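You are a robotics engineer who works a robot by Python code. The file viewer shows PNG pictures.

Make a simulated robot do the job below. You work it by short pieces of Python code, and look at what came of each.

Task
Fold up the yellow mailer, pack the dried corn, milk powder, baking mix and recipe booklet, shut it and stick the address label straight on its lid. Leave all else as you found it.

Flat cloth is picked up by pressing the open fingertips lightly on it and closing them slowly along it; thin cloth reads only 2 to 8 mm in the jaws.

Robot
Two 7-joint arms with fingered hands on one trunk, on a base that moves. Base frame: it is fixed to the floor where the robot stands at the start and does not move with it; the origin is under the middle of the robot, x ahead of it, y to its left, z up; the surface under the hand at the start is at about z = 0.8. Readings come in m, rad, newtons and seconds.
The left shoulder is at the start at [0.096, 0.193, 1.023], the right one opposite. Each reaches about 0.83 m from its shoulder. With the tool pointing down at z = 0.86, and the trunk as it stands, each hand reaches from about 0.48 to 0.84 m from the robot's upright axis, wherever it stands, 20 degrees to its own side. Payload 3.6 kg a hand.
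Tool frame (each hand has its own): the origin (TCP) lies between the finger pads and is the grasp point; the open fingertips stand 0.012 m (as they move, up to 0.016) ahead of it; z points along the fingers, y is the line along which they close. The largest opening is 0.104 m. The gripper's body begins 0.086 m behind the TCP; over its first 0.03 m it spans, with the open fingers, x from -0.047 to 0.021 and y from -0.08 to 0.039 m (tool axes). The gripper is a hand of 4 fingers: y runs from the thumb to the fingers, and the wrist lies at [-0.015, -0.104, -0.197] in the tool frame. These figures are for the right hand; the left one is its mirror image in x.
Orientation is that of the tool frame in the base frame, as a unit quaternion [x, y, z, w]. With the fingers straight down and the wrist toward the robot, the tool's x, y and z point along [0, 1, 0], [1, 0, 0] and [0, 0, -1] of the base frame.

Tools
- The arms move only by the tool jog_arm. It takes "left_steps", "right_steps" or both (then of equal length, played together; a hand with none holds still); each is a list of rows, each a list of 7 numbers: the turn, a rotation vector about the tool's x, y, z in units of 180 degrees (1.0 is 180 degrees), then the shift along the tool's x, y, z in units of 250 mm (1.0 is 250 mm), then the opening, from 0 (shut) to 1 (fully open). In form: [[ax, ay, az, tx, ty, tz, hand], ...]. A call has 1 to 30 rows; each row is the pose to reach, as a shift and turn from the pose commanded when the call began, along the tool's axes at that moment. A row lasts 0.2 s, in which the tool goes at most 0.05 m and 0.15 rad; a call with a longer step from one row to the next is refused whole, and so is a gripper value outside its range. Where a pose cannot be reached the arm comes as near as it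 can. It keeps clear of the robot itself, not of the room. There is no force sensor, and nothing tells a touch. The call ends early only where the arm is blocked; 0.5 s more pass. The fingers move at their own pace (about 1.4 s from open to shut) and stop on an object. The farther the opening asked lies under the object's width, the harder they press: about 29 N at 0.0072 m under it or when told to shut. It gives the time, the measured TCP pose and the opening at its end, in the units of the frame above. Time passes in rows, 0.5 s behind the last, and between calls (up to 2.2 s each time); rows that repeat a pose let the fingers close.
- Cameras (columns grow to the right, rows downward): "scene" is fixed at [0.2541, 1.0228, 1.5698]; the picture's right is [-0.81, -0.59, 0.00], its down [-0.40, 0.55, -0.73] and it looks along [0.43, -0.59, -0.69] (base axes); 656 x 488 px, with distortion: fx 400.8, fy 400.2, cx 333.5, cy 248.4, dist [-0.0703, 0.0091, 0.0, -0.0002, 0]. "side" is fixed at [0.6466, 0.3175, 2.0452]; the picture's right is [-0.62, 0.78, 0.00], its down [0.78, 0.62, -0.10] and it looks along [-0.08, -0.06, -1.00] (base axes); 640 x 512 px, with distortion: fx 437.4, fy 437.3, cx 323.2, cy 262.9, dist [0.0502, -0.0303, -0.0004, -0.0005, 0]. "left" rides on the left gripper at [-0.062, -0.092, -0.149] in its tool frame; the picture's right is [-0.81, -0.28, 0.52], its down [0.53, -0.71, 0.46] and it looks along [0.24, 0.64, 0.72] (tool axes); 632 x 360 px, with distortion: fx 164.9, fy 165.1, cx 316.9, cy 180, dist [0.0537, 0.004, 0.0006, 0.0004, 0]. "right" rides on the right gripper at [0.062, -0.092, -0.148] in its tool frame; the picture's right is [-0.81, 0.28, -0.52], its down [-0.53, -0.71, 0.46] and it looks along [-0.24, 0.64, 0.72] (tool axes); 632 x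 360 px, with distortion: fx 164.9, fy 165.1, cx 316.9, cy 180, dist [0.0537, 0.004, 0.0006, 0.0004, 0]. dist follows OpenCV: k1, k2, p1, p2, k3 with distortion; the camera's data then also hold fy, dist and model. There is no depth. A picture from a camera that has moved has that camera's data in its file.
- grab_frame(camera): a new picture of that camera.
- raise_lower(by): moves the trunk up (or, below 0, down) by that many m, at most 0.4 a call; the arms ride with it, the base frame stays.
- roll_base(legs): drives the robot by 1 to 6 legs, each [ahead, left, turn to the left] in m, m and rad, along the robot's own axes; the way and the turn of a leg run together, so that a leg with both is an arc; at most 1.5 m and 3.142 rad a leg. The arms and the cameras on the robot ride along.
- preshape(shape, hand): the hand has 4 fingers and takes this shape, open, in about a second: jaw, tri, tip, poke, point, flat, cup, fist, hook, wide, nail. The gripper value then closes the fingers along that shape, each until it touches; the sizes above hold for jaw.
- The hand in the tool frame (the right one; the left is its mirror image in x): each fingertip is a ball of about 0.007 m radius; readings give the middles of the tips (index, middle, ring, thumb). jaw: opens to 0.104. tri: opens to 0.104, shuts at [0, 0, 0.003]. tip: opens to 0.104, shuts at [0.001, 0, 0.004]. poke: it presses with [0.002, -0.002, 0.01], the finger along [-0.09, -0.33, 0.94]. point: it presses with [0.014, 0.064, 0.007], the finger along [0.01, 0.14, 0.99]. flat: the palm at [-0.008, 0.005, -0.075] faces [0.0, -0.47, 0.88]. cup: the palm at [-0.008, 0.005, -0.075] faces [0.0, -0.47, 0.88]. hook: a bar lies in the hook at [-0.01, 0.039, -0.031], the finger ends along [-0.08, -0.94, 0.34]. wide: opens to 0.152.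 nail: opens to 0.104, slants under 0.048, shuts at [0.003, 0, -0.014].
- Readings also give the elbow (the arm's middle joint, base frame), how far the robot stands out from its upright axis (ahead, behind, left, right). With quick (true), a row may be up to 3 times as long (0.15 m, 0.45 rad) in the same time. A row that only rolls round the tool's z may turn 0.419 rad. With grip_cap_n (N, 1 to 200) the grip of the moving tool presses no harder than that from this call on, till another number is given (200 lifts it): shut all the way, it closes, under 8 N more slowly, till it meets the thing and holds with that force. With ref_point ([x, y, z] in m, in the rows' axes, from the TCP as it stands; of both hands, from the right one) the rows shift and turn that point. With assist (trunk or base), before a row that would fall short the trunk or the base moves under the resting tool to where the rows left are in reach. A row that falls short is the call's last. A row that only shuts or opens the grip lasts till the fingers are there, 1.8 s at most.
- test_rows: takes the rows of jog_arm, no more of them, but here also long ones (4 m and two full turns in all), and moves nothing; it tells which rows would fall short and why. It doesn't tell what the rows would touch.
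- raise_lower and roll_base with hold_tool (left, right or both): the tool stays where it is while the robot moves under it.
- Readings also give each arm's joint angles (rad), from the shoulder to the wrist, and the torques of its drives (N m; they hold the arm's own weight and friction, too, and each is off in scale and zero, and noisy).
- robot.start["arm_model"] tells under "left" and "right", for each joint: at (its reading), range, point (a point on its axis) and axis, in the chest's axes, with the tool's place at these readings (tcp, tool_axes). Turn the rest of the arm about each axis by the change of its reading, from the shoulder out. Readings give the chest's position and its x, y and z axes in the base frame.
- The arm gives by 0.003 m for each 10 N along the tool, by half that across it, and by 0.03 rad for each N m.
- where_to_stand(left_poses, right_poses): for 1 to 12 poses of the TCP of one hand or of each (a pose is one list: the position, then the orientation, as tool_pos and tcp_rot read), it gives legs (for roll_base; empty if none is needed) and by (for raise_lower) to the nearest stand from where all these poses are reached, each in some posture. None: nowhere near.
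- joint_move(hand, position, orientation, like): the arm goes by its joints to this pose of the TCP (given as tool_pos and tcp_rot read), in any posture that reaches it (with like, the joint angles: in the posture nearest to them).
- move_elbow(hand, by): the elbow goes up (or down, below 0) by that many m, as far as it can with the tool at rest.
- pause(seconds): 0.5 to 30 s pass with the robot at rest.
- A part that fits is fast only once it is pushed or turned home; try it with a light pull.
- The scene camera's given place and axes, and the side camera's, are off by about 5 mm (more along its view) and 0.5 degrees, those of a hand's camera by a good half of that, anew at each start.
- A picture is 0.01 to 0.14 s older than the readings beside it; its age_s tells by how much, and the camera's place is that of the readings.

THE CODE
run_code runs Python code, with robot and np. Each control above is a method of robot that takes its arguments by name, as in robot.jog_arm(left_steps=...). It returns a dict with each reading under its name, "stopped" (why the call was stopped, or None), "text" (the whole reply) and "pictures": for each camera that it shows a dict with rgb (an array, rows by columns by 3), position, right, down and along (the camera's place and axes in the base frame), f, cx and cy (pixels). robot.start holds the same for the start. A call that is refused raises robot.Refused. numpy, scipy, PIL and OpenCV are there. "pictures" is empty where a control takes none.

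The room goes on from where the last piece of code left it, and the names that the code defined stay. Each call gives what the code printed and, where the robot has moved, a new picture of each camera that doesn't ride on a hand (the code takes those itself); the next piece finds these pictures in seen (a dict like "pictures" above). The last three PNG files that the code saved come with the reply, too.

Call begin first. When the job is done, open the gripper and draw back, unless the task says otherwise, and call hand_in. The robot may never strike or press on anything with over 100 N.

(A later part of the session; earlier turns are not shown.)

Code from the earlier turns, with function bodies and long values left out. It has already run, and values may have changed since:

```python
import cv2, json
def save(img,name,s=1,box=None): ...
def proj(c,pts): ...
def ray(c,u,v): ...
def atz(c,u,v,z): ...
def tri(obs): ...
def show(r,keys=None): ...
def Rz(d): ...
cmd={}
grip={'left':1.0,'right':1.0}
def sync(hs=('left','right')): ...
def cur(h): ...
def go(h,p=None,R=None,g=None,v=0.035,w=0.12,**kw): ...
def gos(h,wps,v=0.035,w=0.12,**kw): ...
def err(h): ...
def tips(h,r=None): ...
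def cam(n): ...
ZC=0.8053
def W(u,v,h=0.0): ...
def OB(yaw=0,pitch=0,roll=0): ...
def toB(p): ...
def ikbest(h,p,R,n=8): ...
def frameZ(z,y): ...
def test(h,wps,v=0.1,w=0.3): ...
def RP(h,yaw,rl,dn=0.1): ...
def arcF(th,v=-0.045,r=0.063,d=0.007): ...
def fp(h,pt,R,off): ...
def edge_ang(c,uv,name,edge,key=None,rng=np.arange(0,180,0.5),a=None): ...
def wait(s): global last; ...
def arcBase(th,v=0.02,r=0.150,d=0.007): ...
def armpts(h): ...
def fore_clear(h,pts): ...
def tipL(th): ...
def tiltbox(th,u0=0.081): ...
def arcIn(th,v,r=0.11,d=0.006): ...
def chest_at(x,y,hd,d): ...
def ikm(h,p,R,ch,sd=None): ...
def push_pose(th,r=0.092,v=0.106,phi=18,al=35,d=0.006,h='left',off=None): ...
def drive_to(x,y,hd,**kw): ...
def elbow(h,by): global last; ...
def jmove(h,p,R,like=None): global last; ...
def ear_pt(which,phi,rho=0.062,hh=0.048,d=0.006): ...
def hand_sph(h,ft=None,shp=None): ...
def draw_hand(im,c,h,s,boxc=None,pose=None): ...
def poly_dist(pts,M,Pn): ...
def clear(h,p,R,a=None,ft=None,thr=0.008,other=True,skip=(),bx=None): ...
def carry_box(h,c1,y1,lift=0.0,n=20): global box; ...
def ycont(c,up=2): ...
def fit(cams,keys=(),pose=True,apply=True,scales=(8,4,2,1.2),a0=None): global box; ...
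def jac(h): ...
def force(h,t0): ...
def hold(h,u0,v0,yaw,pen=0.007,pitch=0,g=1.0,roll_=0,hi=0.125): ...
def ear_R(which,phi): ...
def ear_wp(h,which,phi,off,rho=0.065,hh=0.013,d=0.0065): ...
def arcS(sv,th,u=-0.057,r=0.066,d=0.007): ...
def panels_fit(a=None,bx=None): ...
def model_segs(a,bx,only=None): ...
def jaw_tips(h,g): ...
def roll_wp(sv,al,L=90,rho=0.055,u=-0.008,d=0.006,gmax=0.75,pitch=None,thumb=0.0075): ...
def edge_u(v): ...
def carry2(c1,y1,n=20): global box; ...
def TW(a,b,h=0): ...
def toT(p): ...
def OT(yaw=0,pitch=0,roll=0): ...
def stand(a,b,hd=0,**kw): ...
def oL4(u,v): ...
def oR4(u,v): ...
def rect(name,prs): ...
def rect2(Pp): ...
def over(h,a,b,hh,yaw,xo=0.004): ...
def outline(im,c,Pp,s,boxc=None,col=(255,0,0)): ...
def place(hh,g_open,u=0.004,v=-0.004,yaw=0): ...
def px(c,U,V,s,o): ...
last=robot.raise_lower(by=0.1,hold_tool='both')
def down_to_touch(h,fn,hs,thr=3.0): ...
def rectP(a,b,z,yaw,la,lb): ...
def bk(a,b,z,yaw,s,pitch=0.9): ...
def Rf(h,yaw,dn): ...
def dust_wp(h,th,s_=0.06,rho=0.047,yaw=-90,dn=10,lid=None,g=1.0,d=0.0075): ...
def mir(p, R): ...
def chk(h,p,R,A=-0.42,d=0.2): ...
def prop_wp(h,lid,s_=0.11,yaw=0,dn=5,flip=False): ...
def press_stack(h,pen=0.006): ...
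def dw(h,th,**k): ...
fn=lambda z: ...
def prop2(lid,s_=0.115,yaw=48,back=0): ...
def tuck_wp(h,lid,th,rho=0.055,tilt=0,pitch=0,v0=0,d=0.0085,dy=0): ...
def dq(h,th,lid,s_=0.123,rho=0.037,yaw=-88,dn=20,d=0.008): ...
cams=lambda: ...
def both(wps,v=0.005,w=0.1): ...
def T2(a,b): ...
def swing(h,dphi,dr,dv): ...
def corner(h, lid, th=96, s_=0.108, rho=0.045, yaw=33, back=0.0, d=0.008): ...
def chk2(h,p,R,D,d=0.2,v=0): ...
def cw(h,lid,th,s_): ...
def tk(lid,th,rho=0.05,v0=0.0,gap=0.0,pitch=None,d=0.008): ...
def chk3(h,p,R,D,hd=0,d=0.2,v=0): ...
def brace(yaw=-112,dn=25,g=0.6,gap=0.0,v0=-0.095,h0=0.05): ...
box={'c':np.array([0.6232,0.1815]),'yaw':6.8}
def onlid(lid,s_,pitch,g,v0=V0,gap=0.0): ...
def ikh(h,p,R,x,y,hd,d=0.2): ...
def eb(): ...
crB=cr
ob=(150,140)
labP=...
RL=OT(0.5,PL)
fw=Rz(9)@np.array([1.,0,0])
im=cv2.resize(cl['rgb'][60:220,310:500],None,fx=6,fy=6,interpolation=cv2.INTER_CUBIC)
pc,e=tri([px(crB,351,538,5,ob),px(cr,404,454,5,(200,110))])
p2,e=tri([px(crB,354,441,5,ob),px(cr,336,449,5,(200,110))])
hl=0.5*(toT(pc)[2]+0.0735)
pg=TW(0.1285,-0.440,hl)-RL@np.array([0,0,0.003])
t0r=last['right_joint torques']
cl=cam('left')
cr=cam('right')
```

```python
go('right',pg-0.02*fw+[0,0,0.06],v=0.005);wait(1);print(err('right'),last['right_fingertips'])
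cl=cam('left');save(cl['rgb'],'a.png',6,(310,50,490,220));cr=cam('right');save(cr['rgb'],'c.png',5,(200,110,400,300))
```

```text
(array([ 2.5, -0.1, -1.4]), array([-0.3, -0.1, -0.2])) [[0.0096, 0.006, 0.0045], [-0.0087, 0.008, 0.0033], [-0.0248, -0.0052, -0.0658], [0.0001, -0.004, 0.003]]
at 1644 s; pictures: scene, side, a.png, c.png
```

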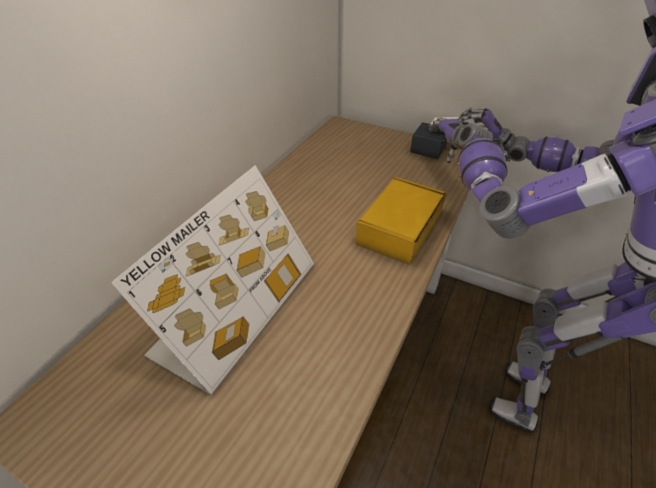

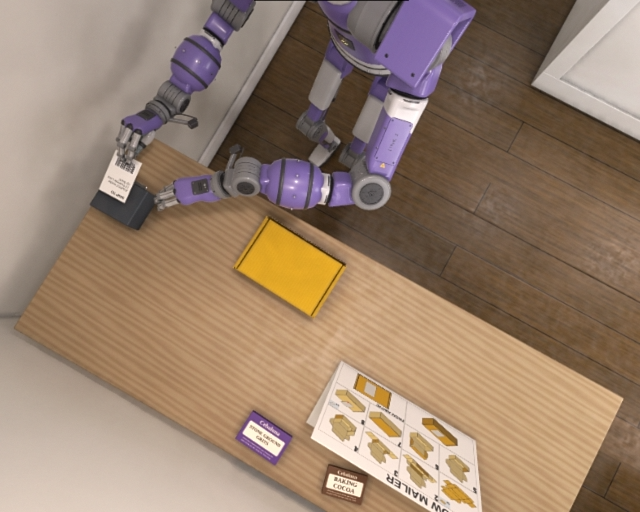

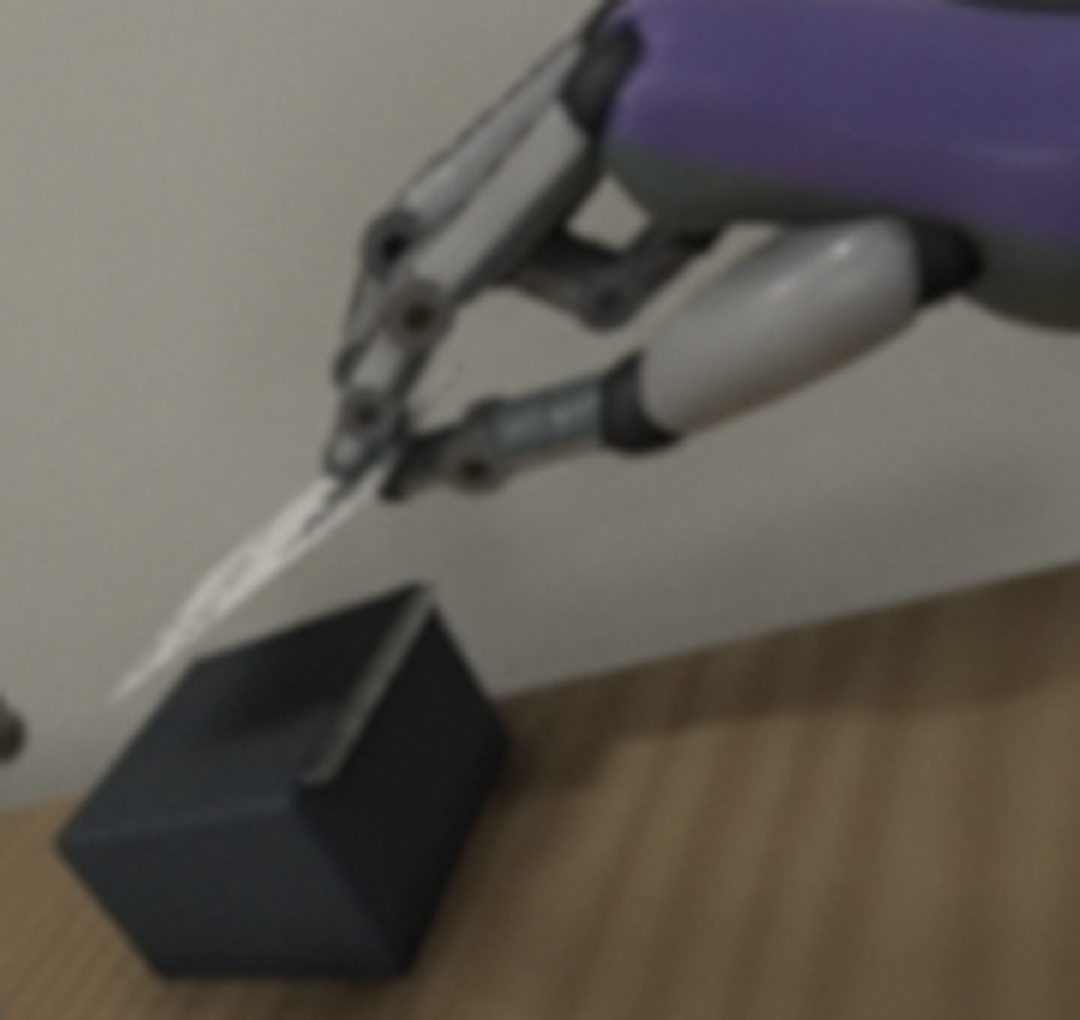

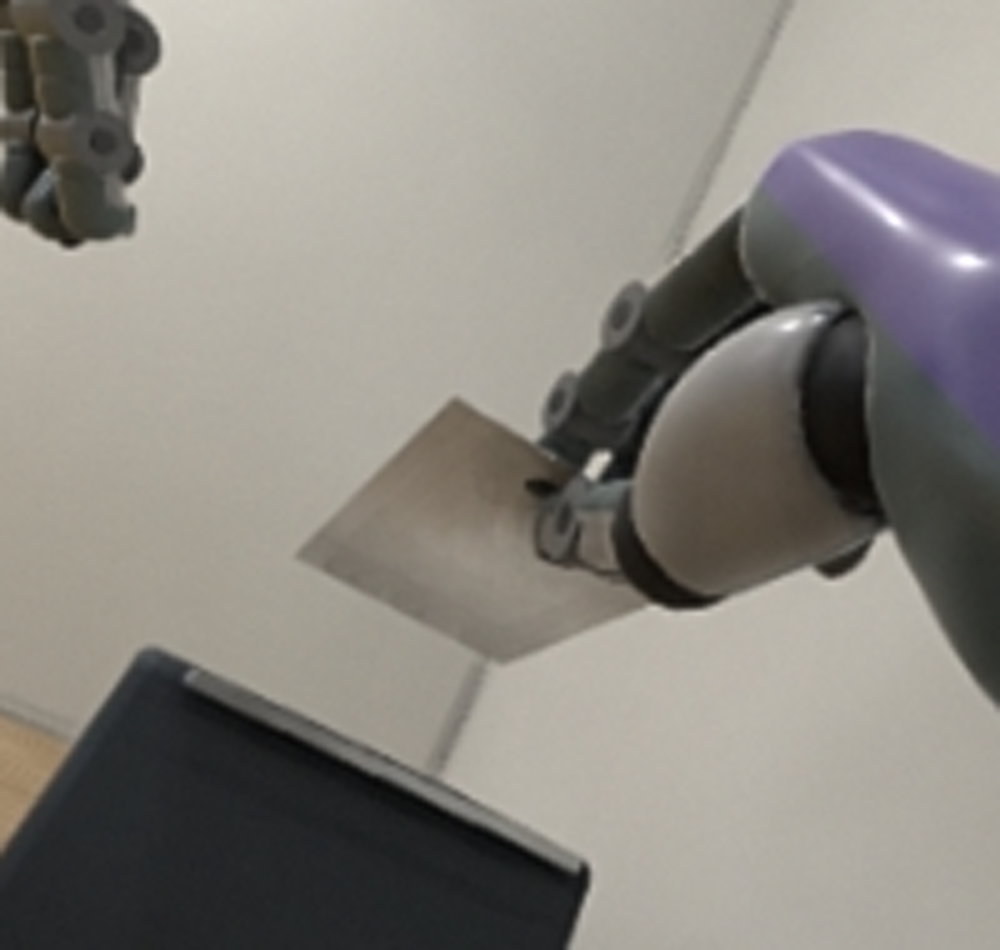

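```python
go('right',pg-0.03*fw+[0,0,0.115],v=0.01)
go('left',TW(0.08,-0.10,0.2),OT(-50,20),v=0.025)
def chk4(h,p,R,D,v,hd,d=0.2):
    s=W(-D,v,0);return ikm(h,p,R,chest_at(s[0],s[1],box['yaw']+hd,d))
for D,v,hd in [(0.52,0.12,-25),(0.55,0.12,-20),(0.55,0.16,-25),(0.58,0.14,-25)]:
    r=chk4('right',W(-0.045,-0.02,0.115),OB(0,73),D,v,hd);r2=chk4('right',W(-0.10,-0.02,0.13),OB(0,73),D,v,hd)
    l=chk4('left',W(0.05,-0.02,0.09),OB(-90),D,v,hd);l2=chk4('left',W(-0.04,-0.02,0.09),OB(-90),D,v,hd)
    print(D,v,hd,r,r2[0],l[0],l2[0])
```

```text
0.52 0.12 -25 (0.79, array([ 0.77,  0.39, -1.26,  1.65, -1.7 , -0.87,  2.11]), array([-0.48, -0.21,  0.14])) 0.65 1.07 0.76
0.55 0.12 -20 (0.8, array([ 0.79,  0.4 , -1.21,  1.61, -1.66, -0.9 ,  2.11]), array([-0.48, -0.21,  0.15])) 0.68 0.86 0.97
0.55 0.16 -25 (0.77, array([ 0.86,  0.41, -1.24,  1.56, -1.7 , -0.84,  2.23]), array([-0.5 , -0.19,  0.15])) 0.72 0.9 0.98
0.58 0.14 -25 (0.71, array([ 0.9 ,  0.31, -1.24,  1.44, -1.7 , -0.82,  2.24]), array([-0.5 , -0.18,  0.15])) 0.81 0.83 1.06
at 1647 s; pictures: scene, side
```

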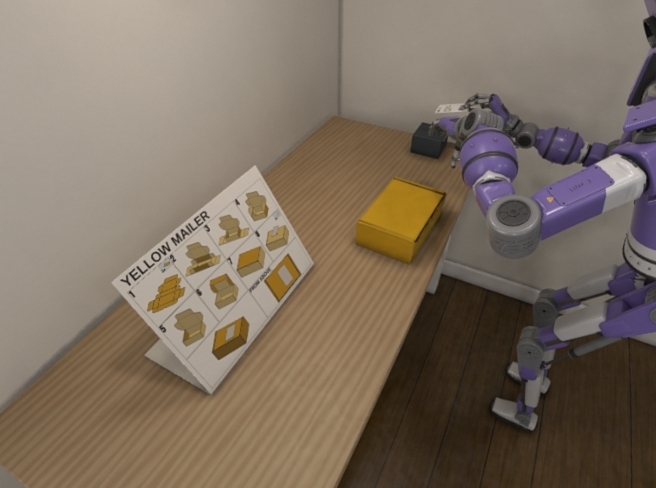

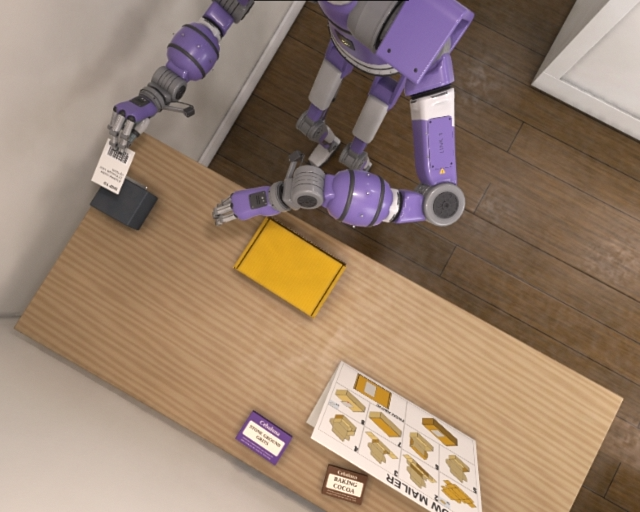

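```python
s=W(-0.55,0.12,0);drive_to(s[0],s[1],np.degrees(last['robot x, y, heading'][2]));sync(['left','right']);grip['right']=0
go('left',W(-0.03,0.22,0.2),OB(-50,15),v=0.03)
go('right',W(-0.05,-0.13,0.19),OB(0,75),v=0.015)
drive_to(s[0],s[1],box['yaw']-20,hold_tool='both');sync(['left','right']);grip['right']=0;show(last)
go('right',W(-0.047,-0.02,0.175),OB(0,75),v=0.012);print(err('right'),last['right_fingertips'])
go('left',W(0.03,0.13,0.19),OB(-60,10),v=0.02);show(last)
C=cams();cl,cr,sc,sd=C
save(cl['rgb'],'a.png',2);save(sd['rgb'],'b.png',7,(220,195,360,330));save(cr['rgb'],'c.png',4,(170,120,400,340))
```

```text
base [0.0641, 0.2414, 0.015] None
base [0.0616, 0.2348, -0.242] None
left [0.5665 0.392  1.004 ] [0.911 0.391 0.053 0.121] w 0.1036 q [ 1.12  1.6  -0.91  2.22  1.27 -0.5   0.24] elb [0.26 0.71 1.22]
right [0.5881 0.0422 0.9959] [0.528 0.593 0.455 0.404] w 0.0 q [ 0.41  0.2  -0.3   1.85  0.2   0.17 -0.  ] elb [ 0.09 -0.02  0.91]
chest [0.1016, 0.2245, 1.2269] 23.4 trav [-0.449, 0.087] base [0.0616, 0.2348, -0.242] stop None
(array([ 0.3, -0.9, -1.2]), array([ 0.1,  0.1, -0.1])) [[0.0096, 0.006, 0.0045], [-0.0088, 0.0066, 0.0028], [-0.0255, -0.0038, -0.0654], [-0.0005, -0.0053, 0.0022]]
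left [0.639  0.3148 0.9957] [0.945 0.317 0.026 0.081] w 0.1036 q [ 1.31  1.1  -0.88  1.86  1.36 -0.91 -0.05] elb [0.36 0.63 1.13]
right [0.5795 0.155  0.9789] [0.529 0.592 0.454 0.405] w 0.0 q [ 0.32 -0.08 -0.42  1.8   0.06  0.21 -0.18] elb [0.08 0.07 0.91]
chest [0.102, 0.2242, 1.2269] 23.4 trav [-0.449, 0.087] base [0.0617, 0.2348, -0.242] stop None
at 1663 s; pictures: scene, side, a.png, b.png, c.png
```

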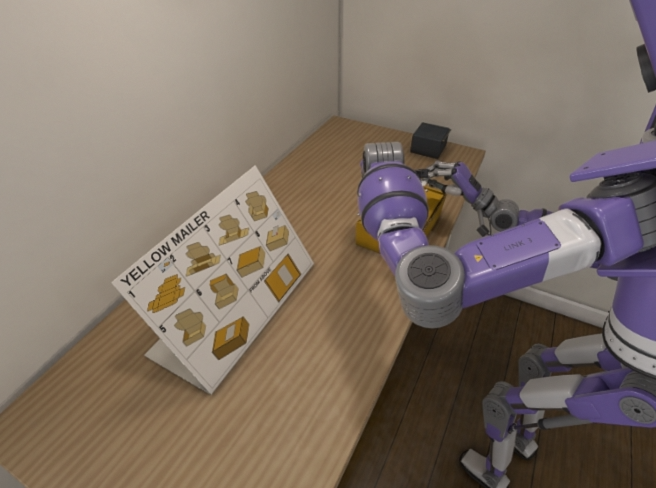

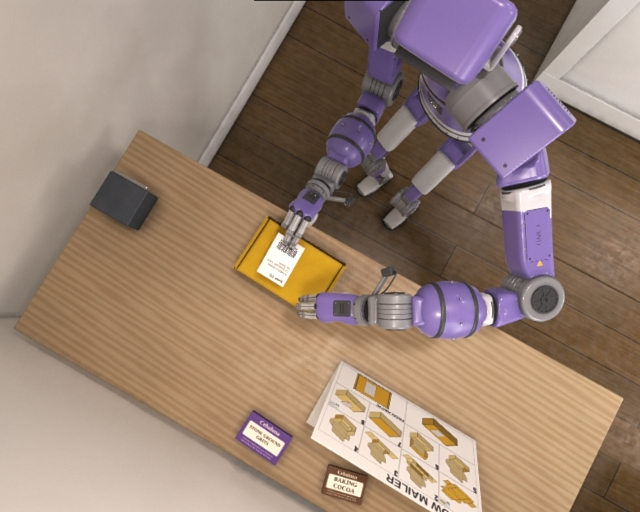

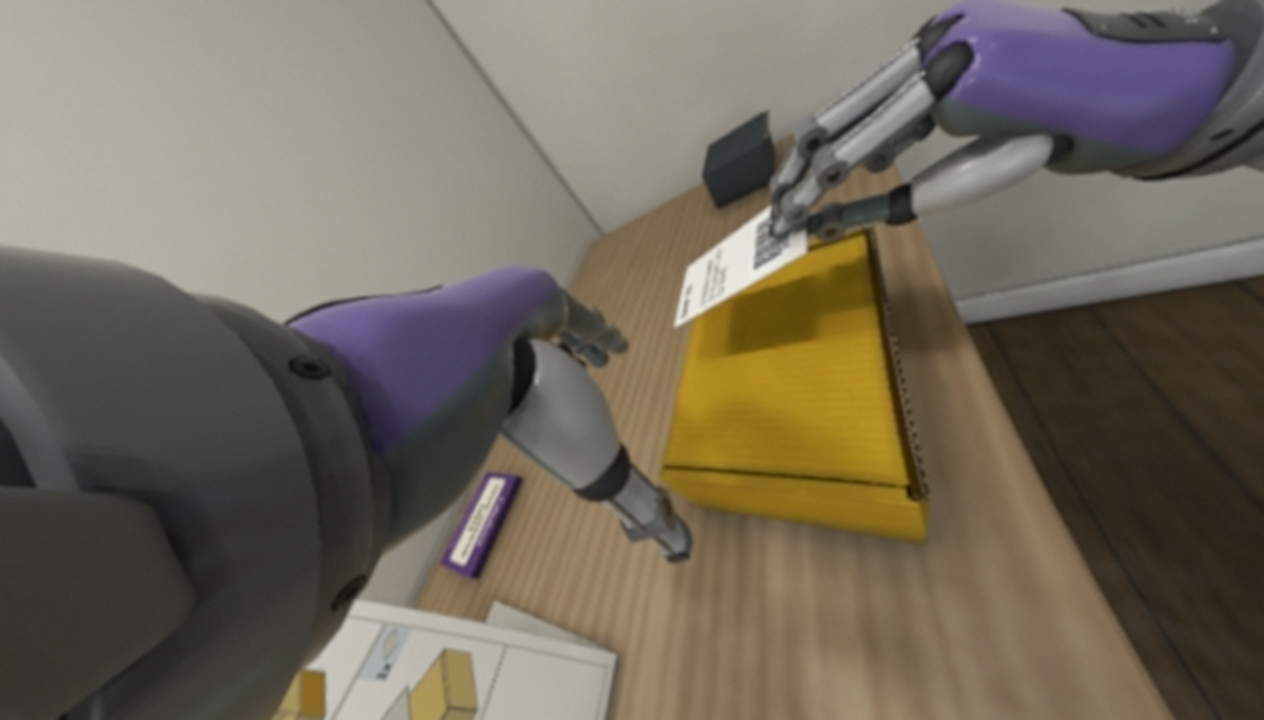

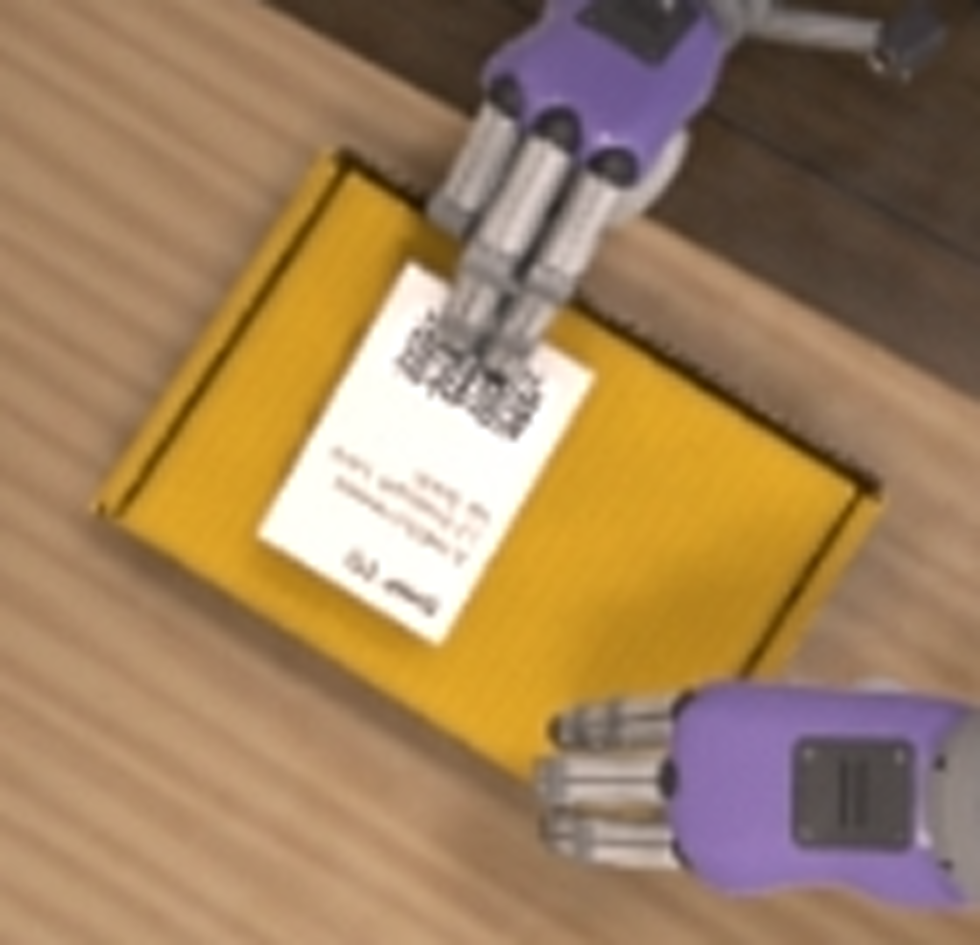

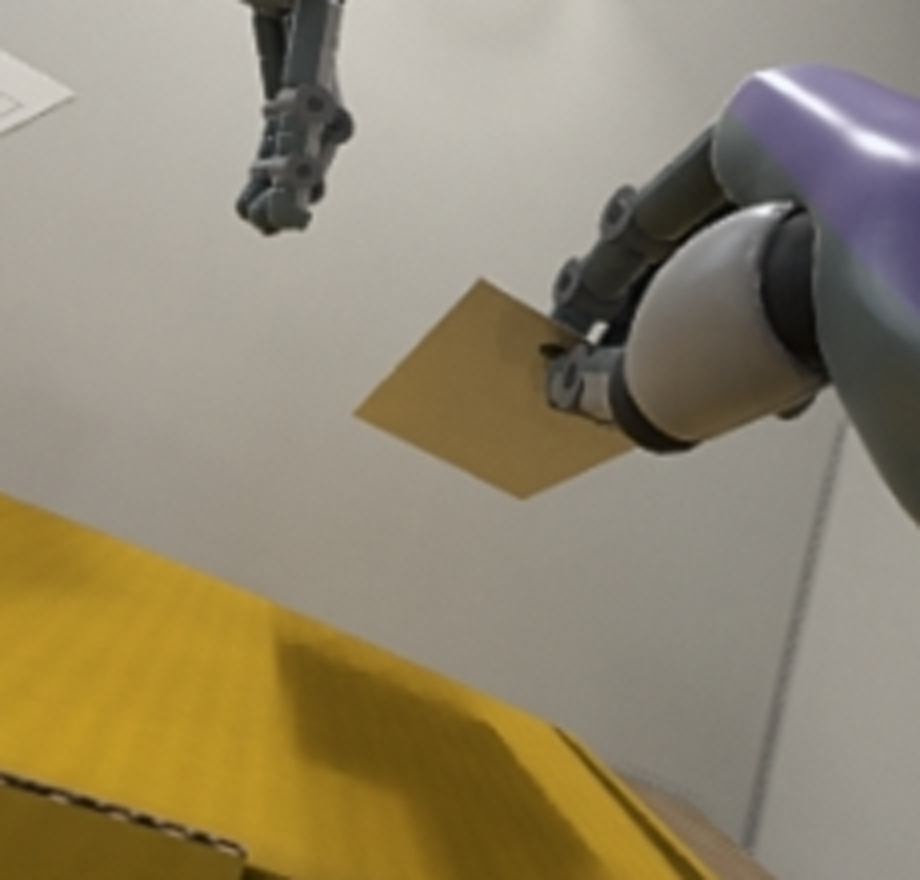

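```python
save(cl['rgb'],'a.png',7,(322,90,475,260))
# card picture: where does it show the label on the lid?
go('left',W(0.0,0.30,0.2),OB(-10,25),v=0.03);ck=cam('left');save(ck['rgb'],'b.png',2)
go('left',W(0.03,0.13,0.19),OB(-60,10),v=0.03)
```

```text
at 1667 s; pictures: scene, side, a.png, b.png
```

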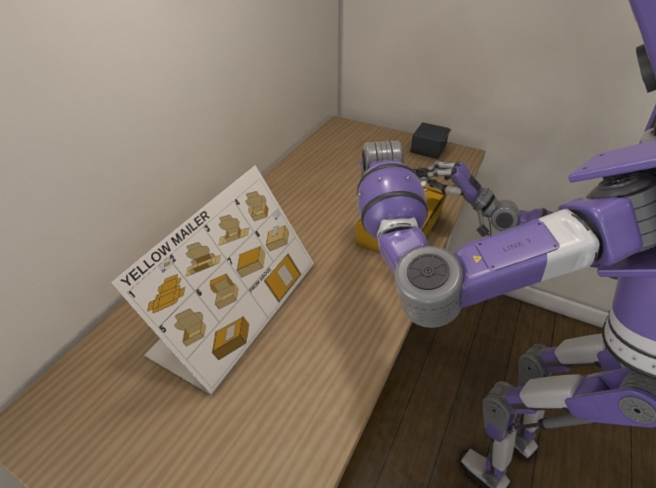

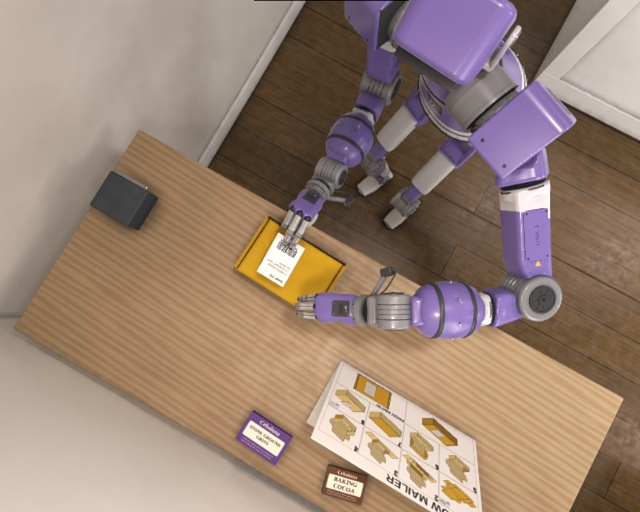

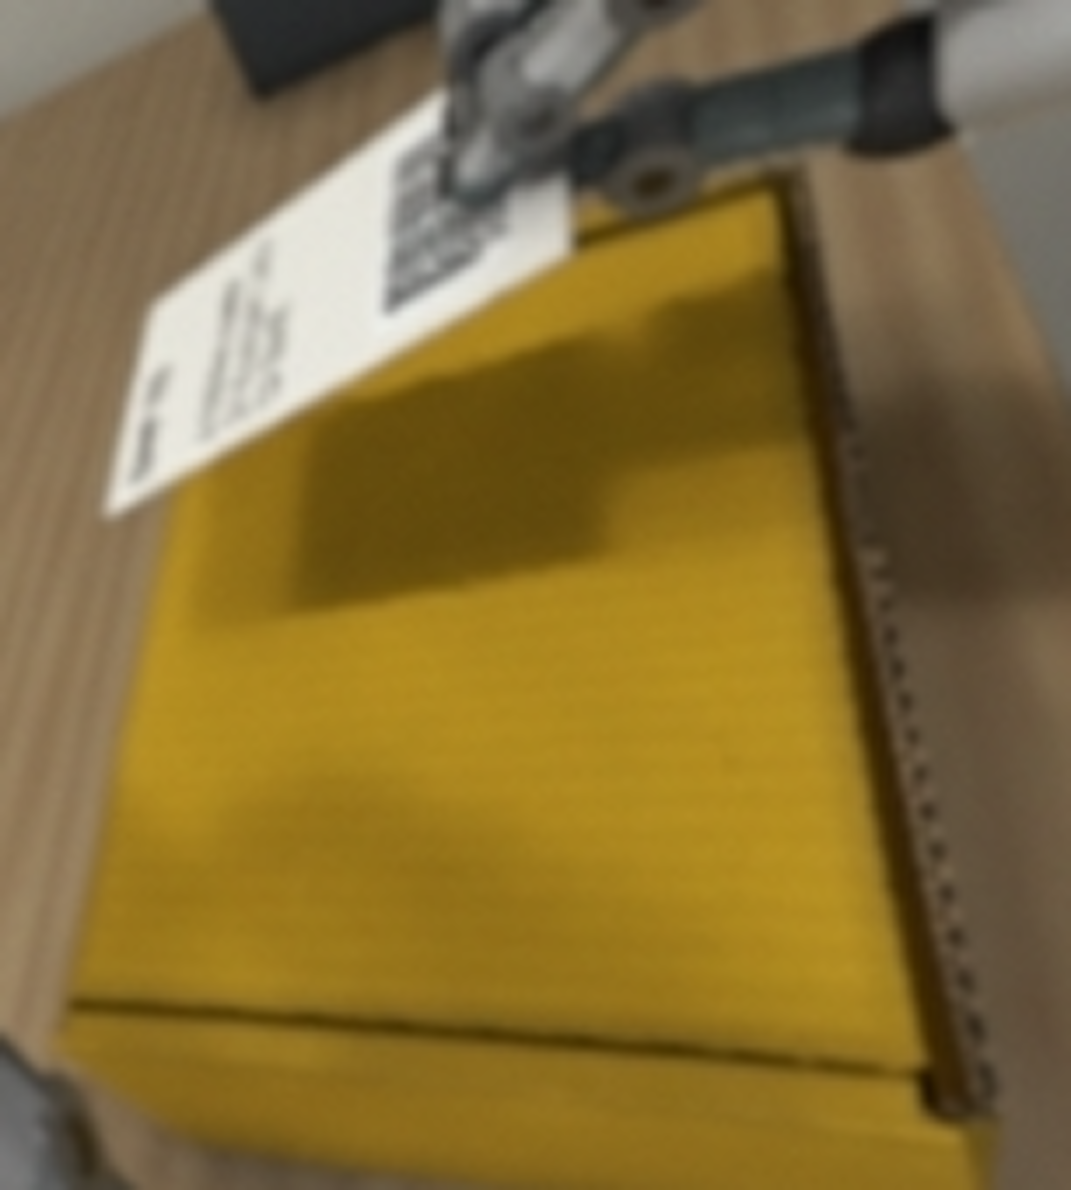

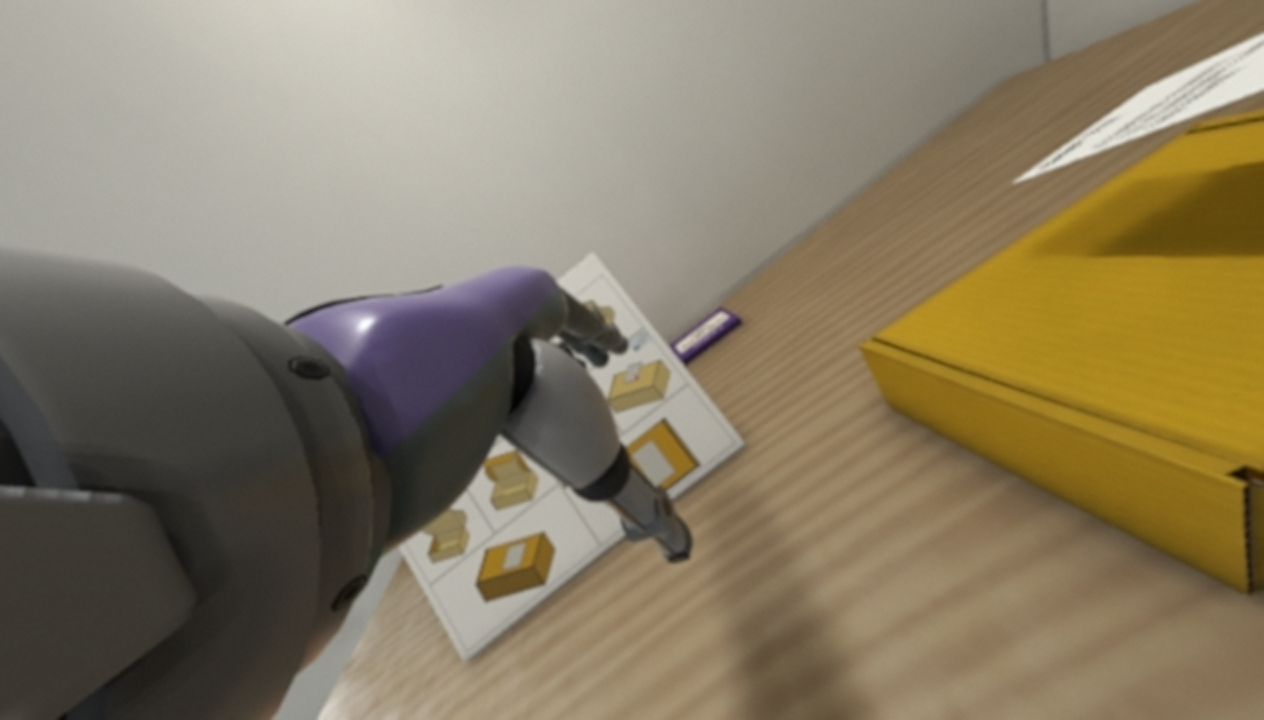

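```python
def und(c,U,V):
    r=ray(c,*px(c,U,V,2,(0,0))[1:]);return [r@c['right']/(r@c['along']),r@c['down']/(r@c['along'])]
src=np.float32([und(cl,*p) for p in [(178,79),(390,211),(346,279),(107,172)]]);dst=np.float32([(0.083,0.1265),(0.083,-0.1265),(-0.083,-0.1265),(-0.083,0.1265)])
Hc=cv2.getPerspectiveTransform(src,dst);q=cv2.perspectiveTransform(np.float32([[und(cl,*p) for p in [(279,159),(336,193),(306,245),(241,214)]]]),Hc)[0];print('card label (u,v)',np.round(q,4).tolist(),q.mean(0))
oa=(322,90);ob=(220,195);oc=(170,120)
obs={'NL':[px(cl,574,250,7,oa),px(sd,596,374,7,ob),px(cr,481,276,4,oc)],'FL':[px(cl,104,523,7,oa),px(sd,440,648,7,ob),px(cr,353,413,4,oc)],'FR':[px(cl,151,308,7,oa),px(sd,256,535,7,ob),px(cr,523,500,4,oc)]}
LP={}
for k,o in obs.items():
    p,e=tri([o[0],o[2]]);p2,e2=tri(o[:2]);LP[k]=p;print(k,'L+R',np.round(toB(p),4),e,'L+S',np.round(toB(p2),4),e2)
for k,o in {'lidNL':[px(cl,925,1066,7,oa),px(sd,857,493,7,ob)],'lidNR':[px(cl,773,190,7,oa),px(sd,350,172,7,ob)]}.items():
    p,e=tri(o);print(k,np.round(toB(p),4),e)
for nm,c_,U,V,s_,o_,h_ in [('lidFL',cl,72,998,7,oa,0.082),('lidNL',cl,925,1066,7,oa,0.077),('lidNR',cl,773,190,7,oa,0.077),('backedge',cl,172,500,7,oa,0.082),('sFR',sd,120,519,7,ob,0.082),('sNR',sd,350,172,7,ob,0.077),('sNL',sd,857,493,7,ob,0.077),('sback',sd,520,778,7,ob,0.082)]:
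    print(nm,np.round(toB(atz(*px(c_,U,V,s_,o_),ZC+h_)),4))
for nm,U,V,h_ in [('NR',411,260,0.177),('NL',596,374,0.177),('FL',440,648,0.142),('FR',256,535,0.142)]: print(nm,np.round(toB(atz(*px(sd,U,V,7,ob),ZC+h_)),4))
```

```text
card label (u,v) [[0.05770000070333481, 0.020600000396370888], [0.0575999990105629, -0.052299998700618744], [-0.055799998342990875, -0.05719999969005585], [-0.055799998342990875, 0.02019999921321869]] [ 0.00092565 -0.01715043]
NL L+R [-0.0532  0.0172  0.1796] [array([-0.3,  1.5]), array([ 1.6, -0.6])] L+S [-0.0554  0.0207  0.1846] [array([ 0.9, -0.5]), array([-0.1,  0.4])]
FL L+R [0.0569 0.0176 0.1448] [array([0. , 0.3]), array([ 0.3, -0.1])] L+S [0.0532 0.0216 0.1495] [array([ 0.1, -0.1]), array([0. , 0.1])]
FR L+R [ 0.058  -0.0594  0.146 ] [array([-0. ,  0.7]), array([ 0.8, -0.3])] L+S [ 0.0539 -0.0552  0.1507] [array([ 0.4, -0.3]), array([-0. ,  0.3])]
lidNL [-0.0781  0.1182  0.0918] [array([-0.2,  0. ]), array([ 0. , -0.1])]
lidNR [-0.0811 -0.1116  0.082 ] [array([ 1. , -0.5]), array([-0.2,  0.5])]
lidFL [0.081  0.1128 0.082 ]
lidNL [-0.0781  0.1129  0.077 ]
lidNR [-0.0797 -0.1177  0.077 ]
backedge [ 0.0817 -0.0509  0.082 ]
sFR [ 0.0759 -0.1145  0.082 ]
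sNR [-0.083  -0.1128  0.077 ]
sNL [-0.0795  0.118   0.077 ]
sback [0.0794 0.0662 0.082 ]
NR [-0.0573 -0.0568  0.177 ]
NL [-0.0571  0.0197  0.177 ]
FL [0.0531 0.0207 0.142 ]
FR [ 0.0534 -0.0571  0.142 ]
at 1667 s; pictures: none, as the robot has not moved
```

```python
pm,Rm=cmd['right']
far=(LP['FL']+LP['FR'])/2;offF=Rm.T@(far-pm);print(offF)
Rn=OB(-0.75,78);tgt=lambda hh:(W(0.0605,-0.018,hh)-Rn@offF,Rn)
ft=np.array(last['right_fingertips'])
print(np.round(toB(tgt(0.081)[0]),4),clear('right',*tgt(0.081),ft=ft,thr=0.012,other=False))
test('right',[tgt(0.081),(tgt(0.081)[0]-Rz(box['yaw'])@[0.05,0,0],Rn)])
go('right',*tgt(0.105),v=0.008);go('right',*tgt(0.088),v=0.004);print(err('right'),np.round(toB(tips('right')),4))
go('left',W(0.04,0.13,0.15),OB(-60,15),v=0.02)
C=cams();cl,cr,sc,sd=C
save(cl['rgb'],'a.png',6,(315,80,495,260));save(sd['rgb'],'b.png',7,(220,195,360,330));save(cr['rgb'],'c.png',4,(170,120,400,340))
```

```text
[-0.00090009 -0.0015898   0.10856359]
[-0.0453 -0.0157  0.1051] ['F-thumb -1', 'lid-thumb 4', 'T-thumb 4']
2 every row is in reach
right fingertips at the last pose, as now bent (base frame): [[0.534, 0.164, 0.916], [0.536, 0.146, 0.916], [0.469, 0.123, 0.92], [0.532, 0.154, 0.905]]
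(array([ 1. , -0.7, -0.7]), array([-0.1,  0.1,  0. ])) [[-0.0402 -0.0067  0.1166]
 [-0.0405 -0.0254  0.1173]
 [-0.1095 -0.0412  0.1215]
 [-0.043  -0.0178  0.1053]]
at 1670 s; pictures: scene, side, a.png, b.png, c.png
```

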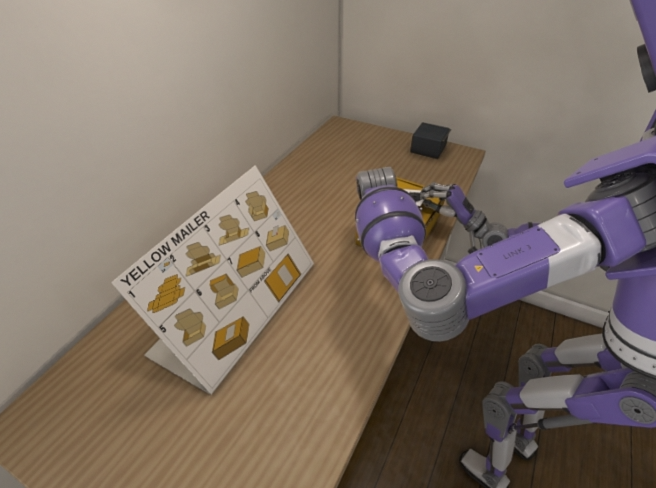

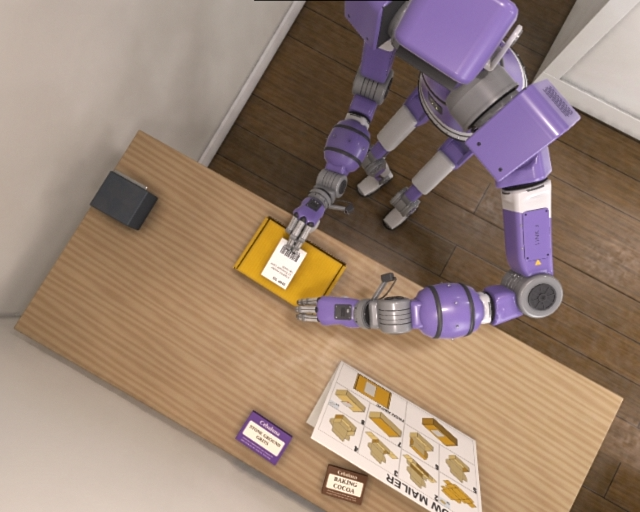

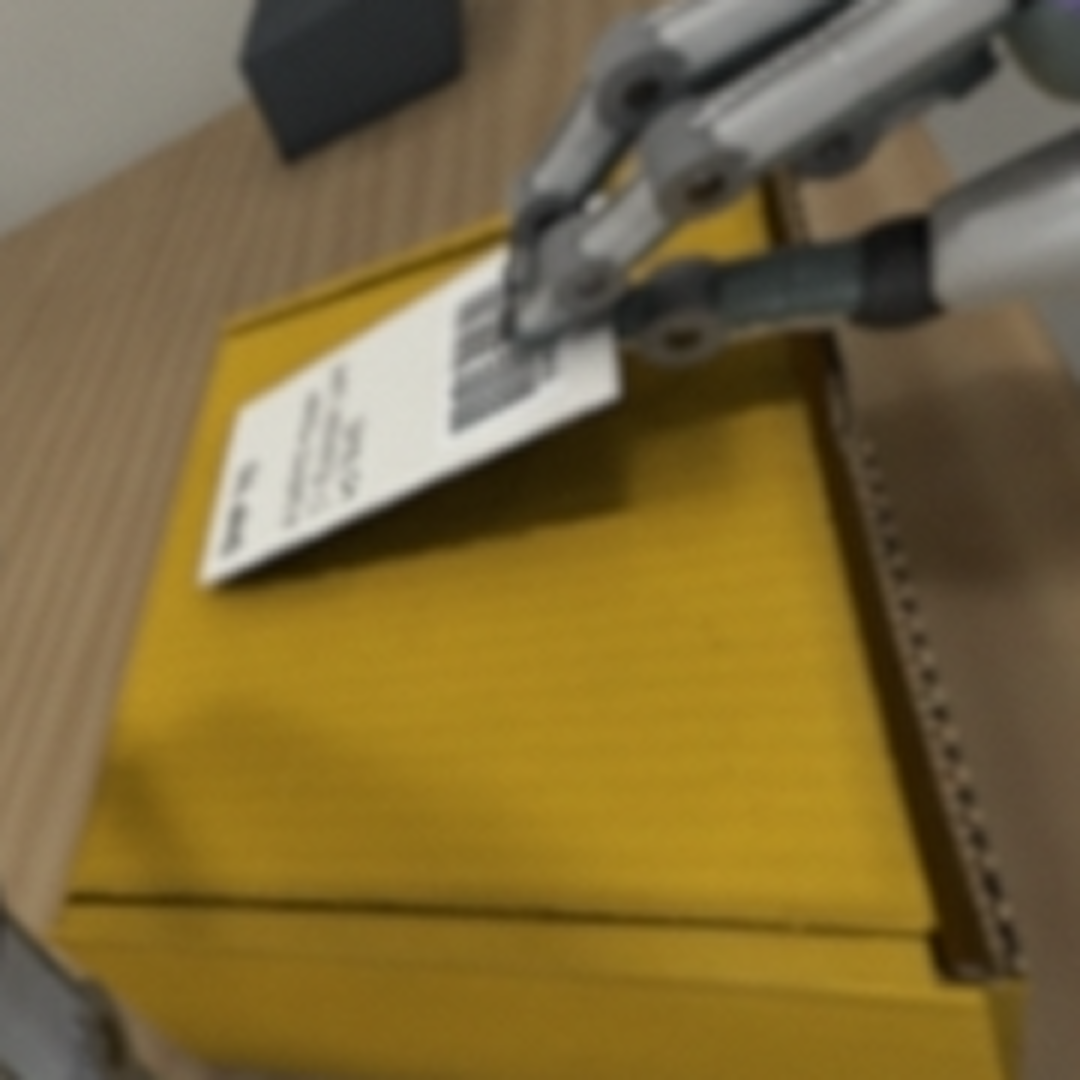

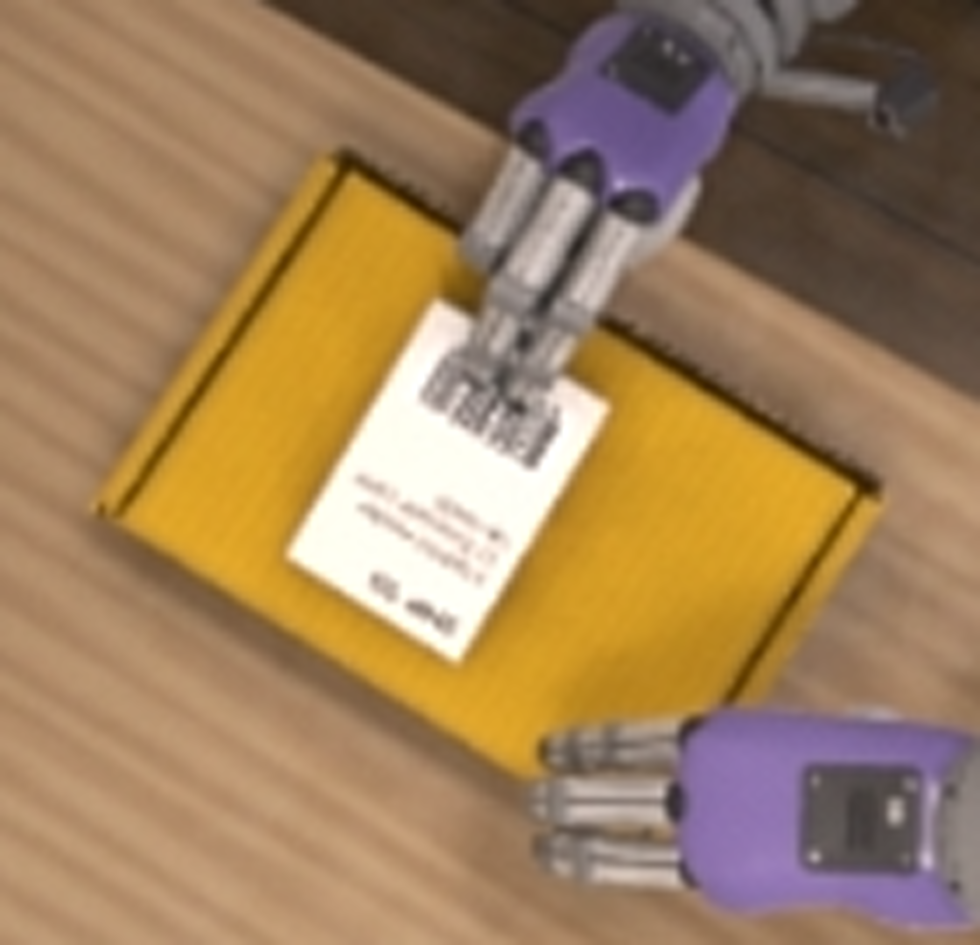

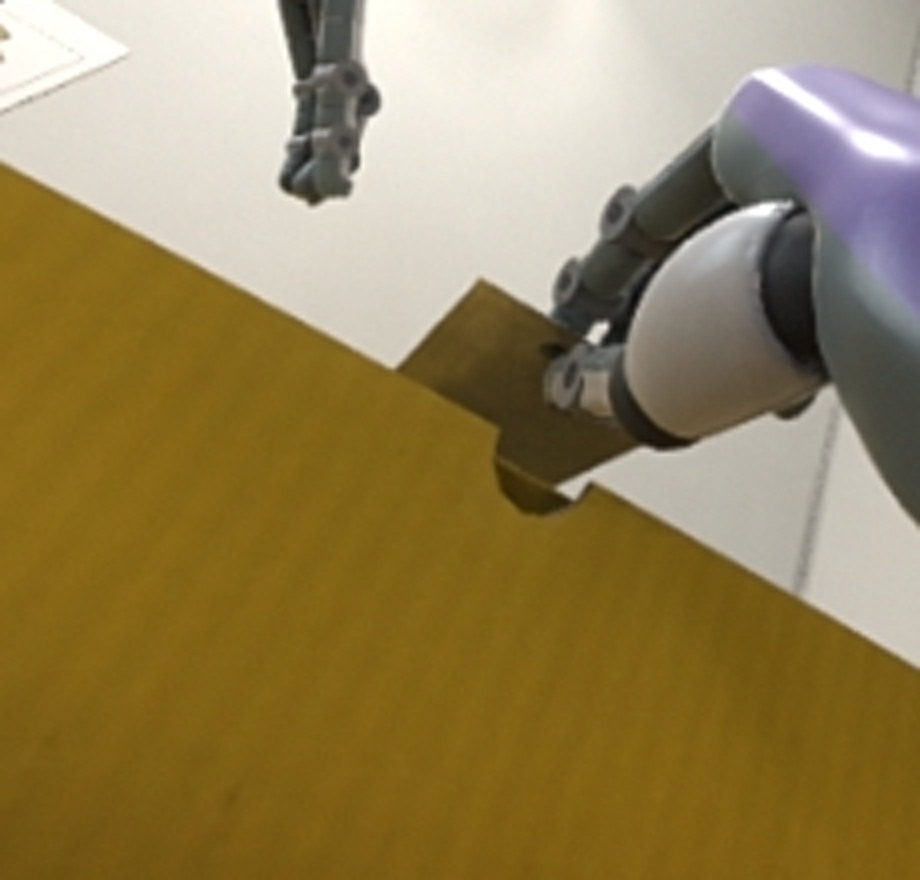

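```python
import inspect
show(last)
print(grip, cmd)
L_,R_,S_,D_=cams()
save(D_['rgb'],'side.png',7,(220,195,360,330))
save(S_['rgb'],'scene.png',6,(340,120,470,280))
save(L_['rgb'],'left.png',6,(315,80,495,260))
```

```text
left [0.6474 0.3134 0.9553] [0.941 0.312 0.04  0.124] w 0.1036 q [ 1.17  1.09 -0.85  1.81  1.36 -0.72 -0.17] elb [0.35 0.64 1.11]
right [0.5809 0.16   0.917 ] [0.52  0.58  0.467 0.419] w 0.0 q [ 0.38 -0.01 -0.51  1.52  0.27  0.53 -0.33] elb [0.09 0.04 0.91]
chest [0.1016, 0.2245, 1.2271] 23.4 trav [-0.449, 0.087] base [0.0616, 0.2348, -0.242] stop None
{'left': 1.0, 'right': 0.0} {'left': (array([0.6475261 , 0.31532167, 0.9553    ]), array([[ 8.00731371e-01,  5.78612364e-01,  1.55038716e-01],
       [ 5.99023599e-01, -7.73447111e-01, -2.07244529e-01],
       [-5.62759553e-17,  2.58819045e-01, -9.65925826e-01]])), 'right': (array([0.58003975, 0.16052782, 0.9174267 ]), array([[-1.05396307e-01,  2.06753685e-01,  9.72699610e-01],
       [ 9.94430298e-01,  2.19131245e-02,  1.03093145e-01],
       [ 2.05945937e-17,  9.78147601e-01, -2.07911691e-01]]))}
at 1670 s; pictures: side.png, scene.png, left.png
```

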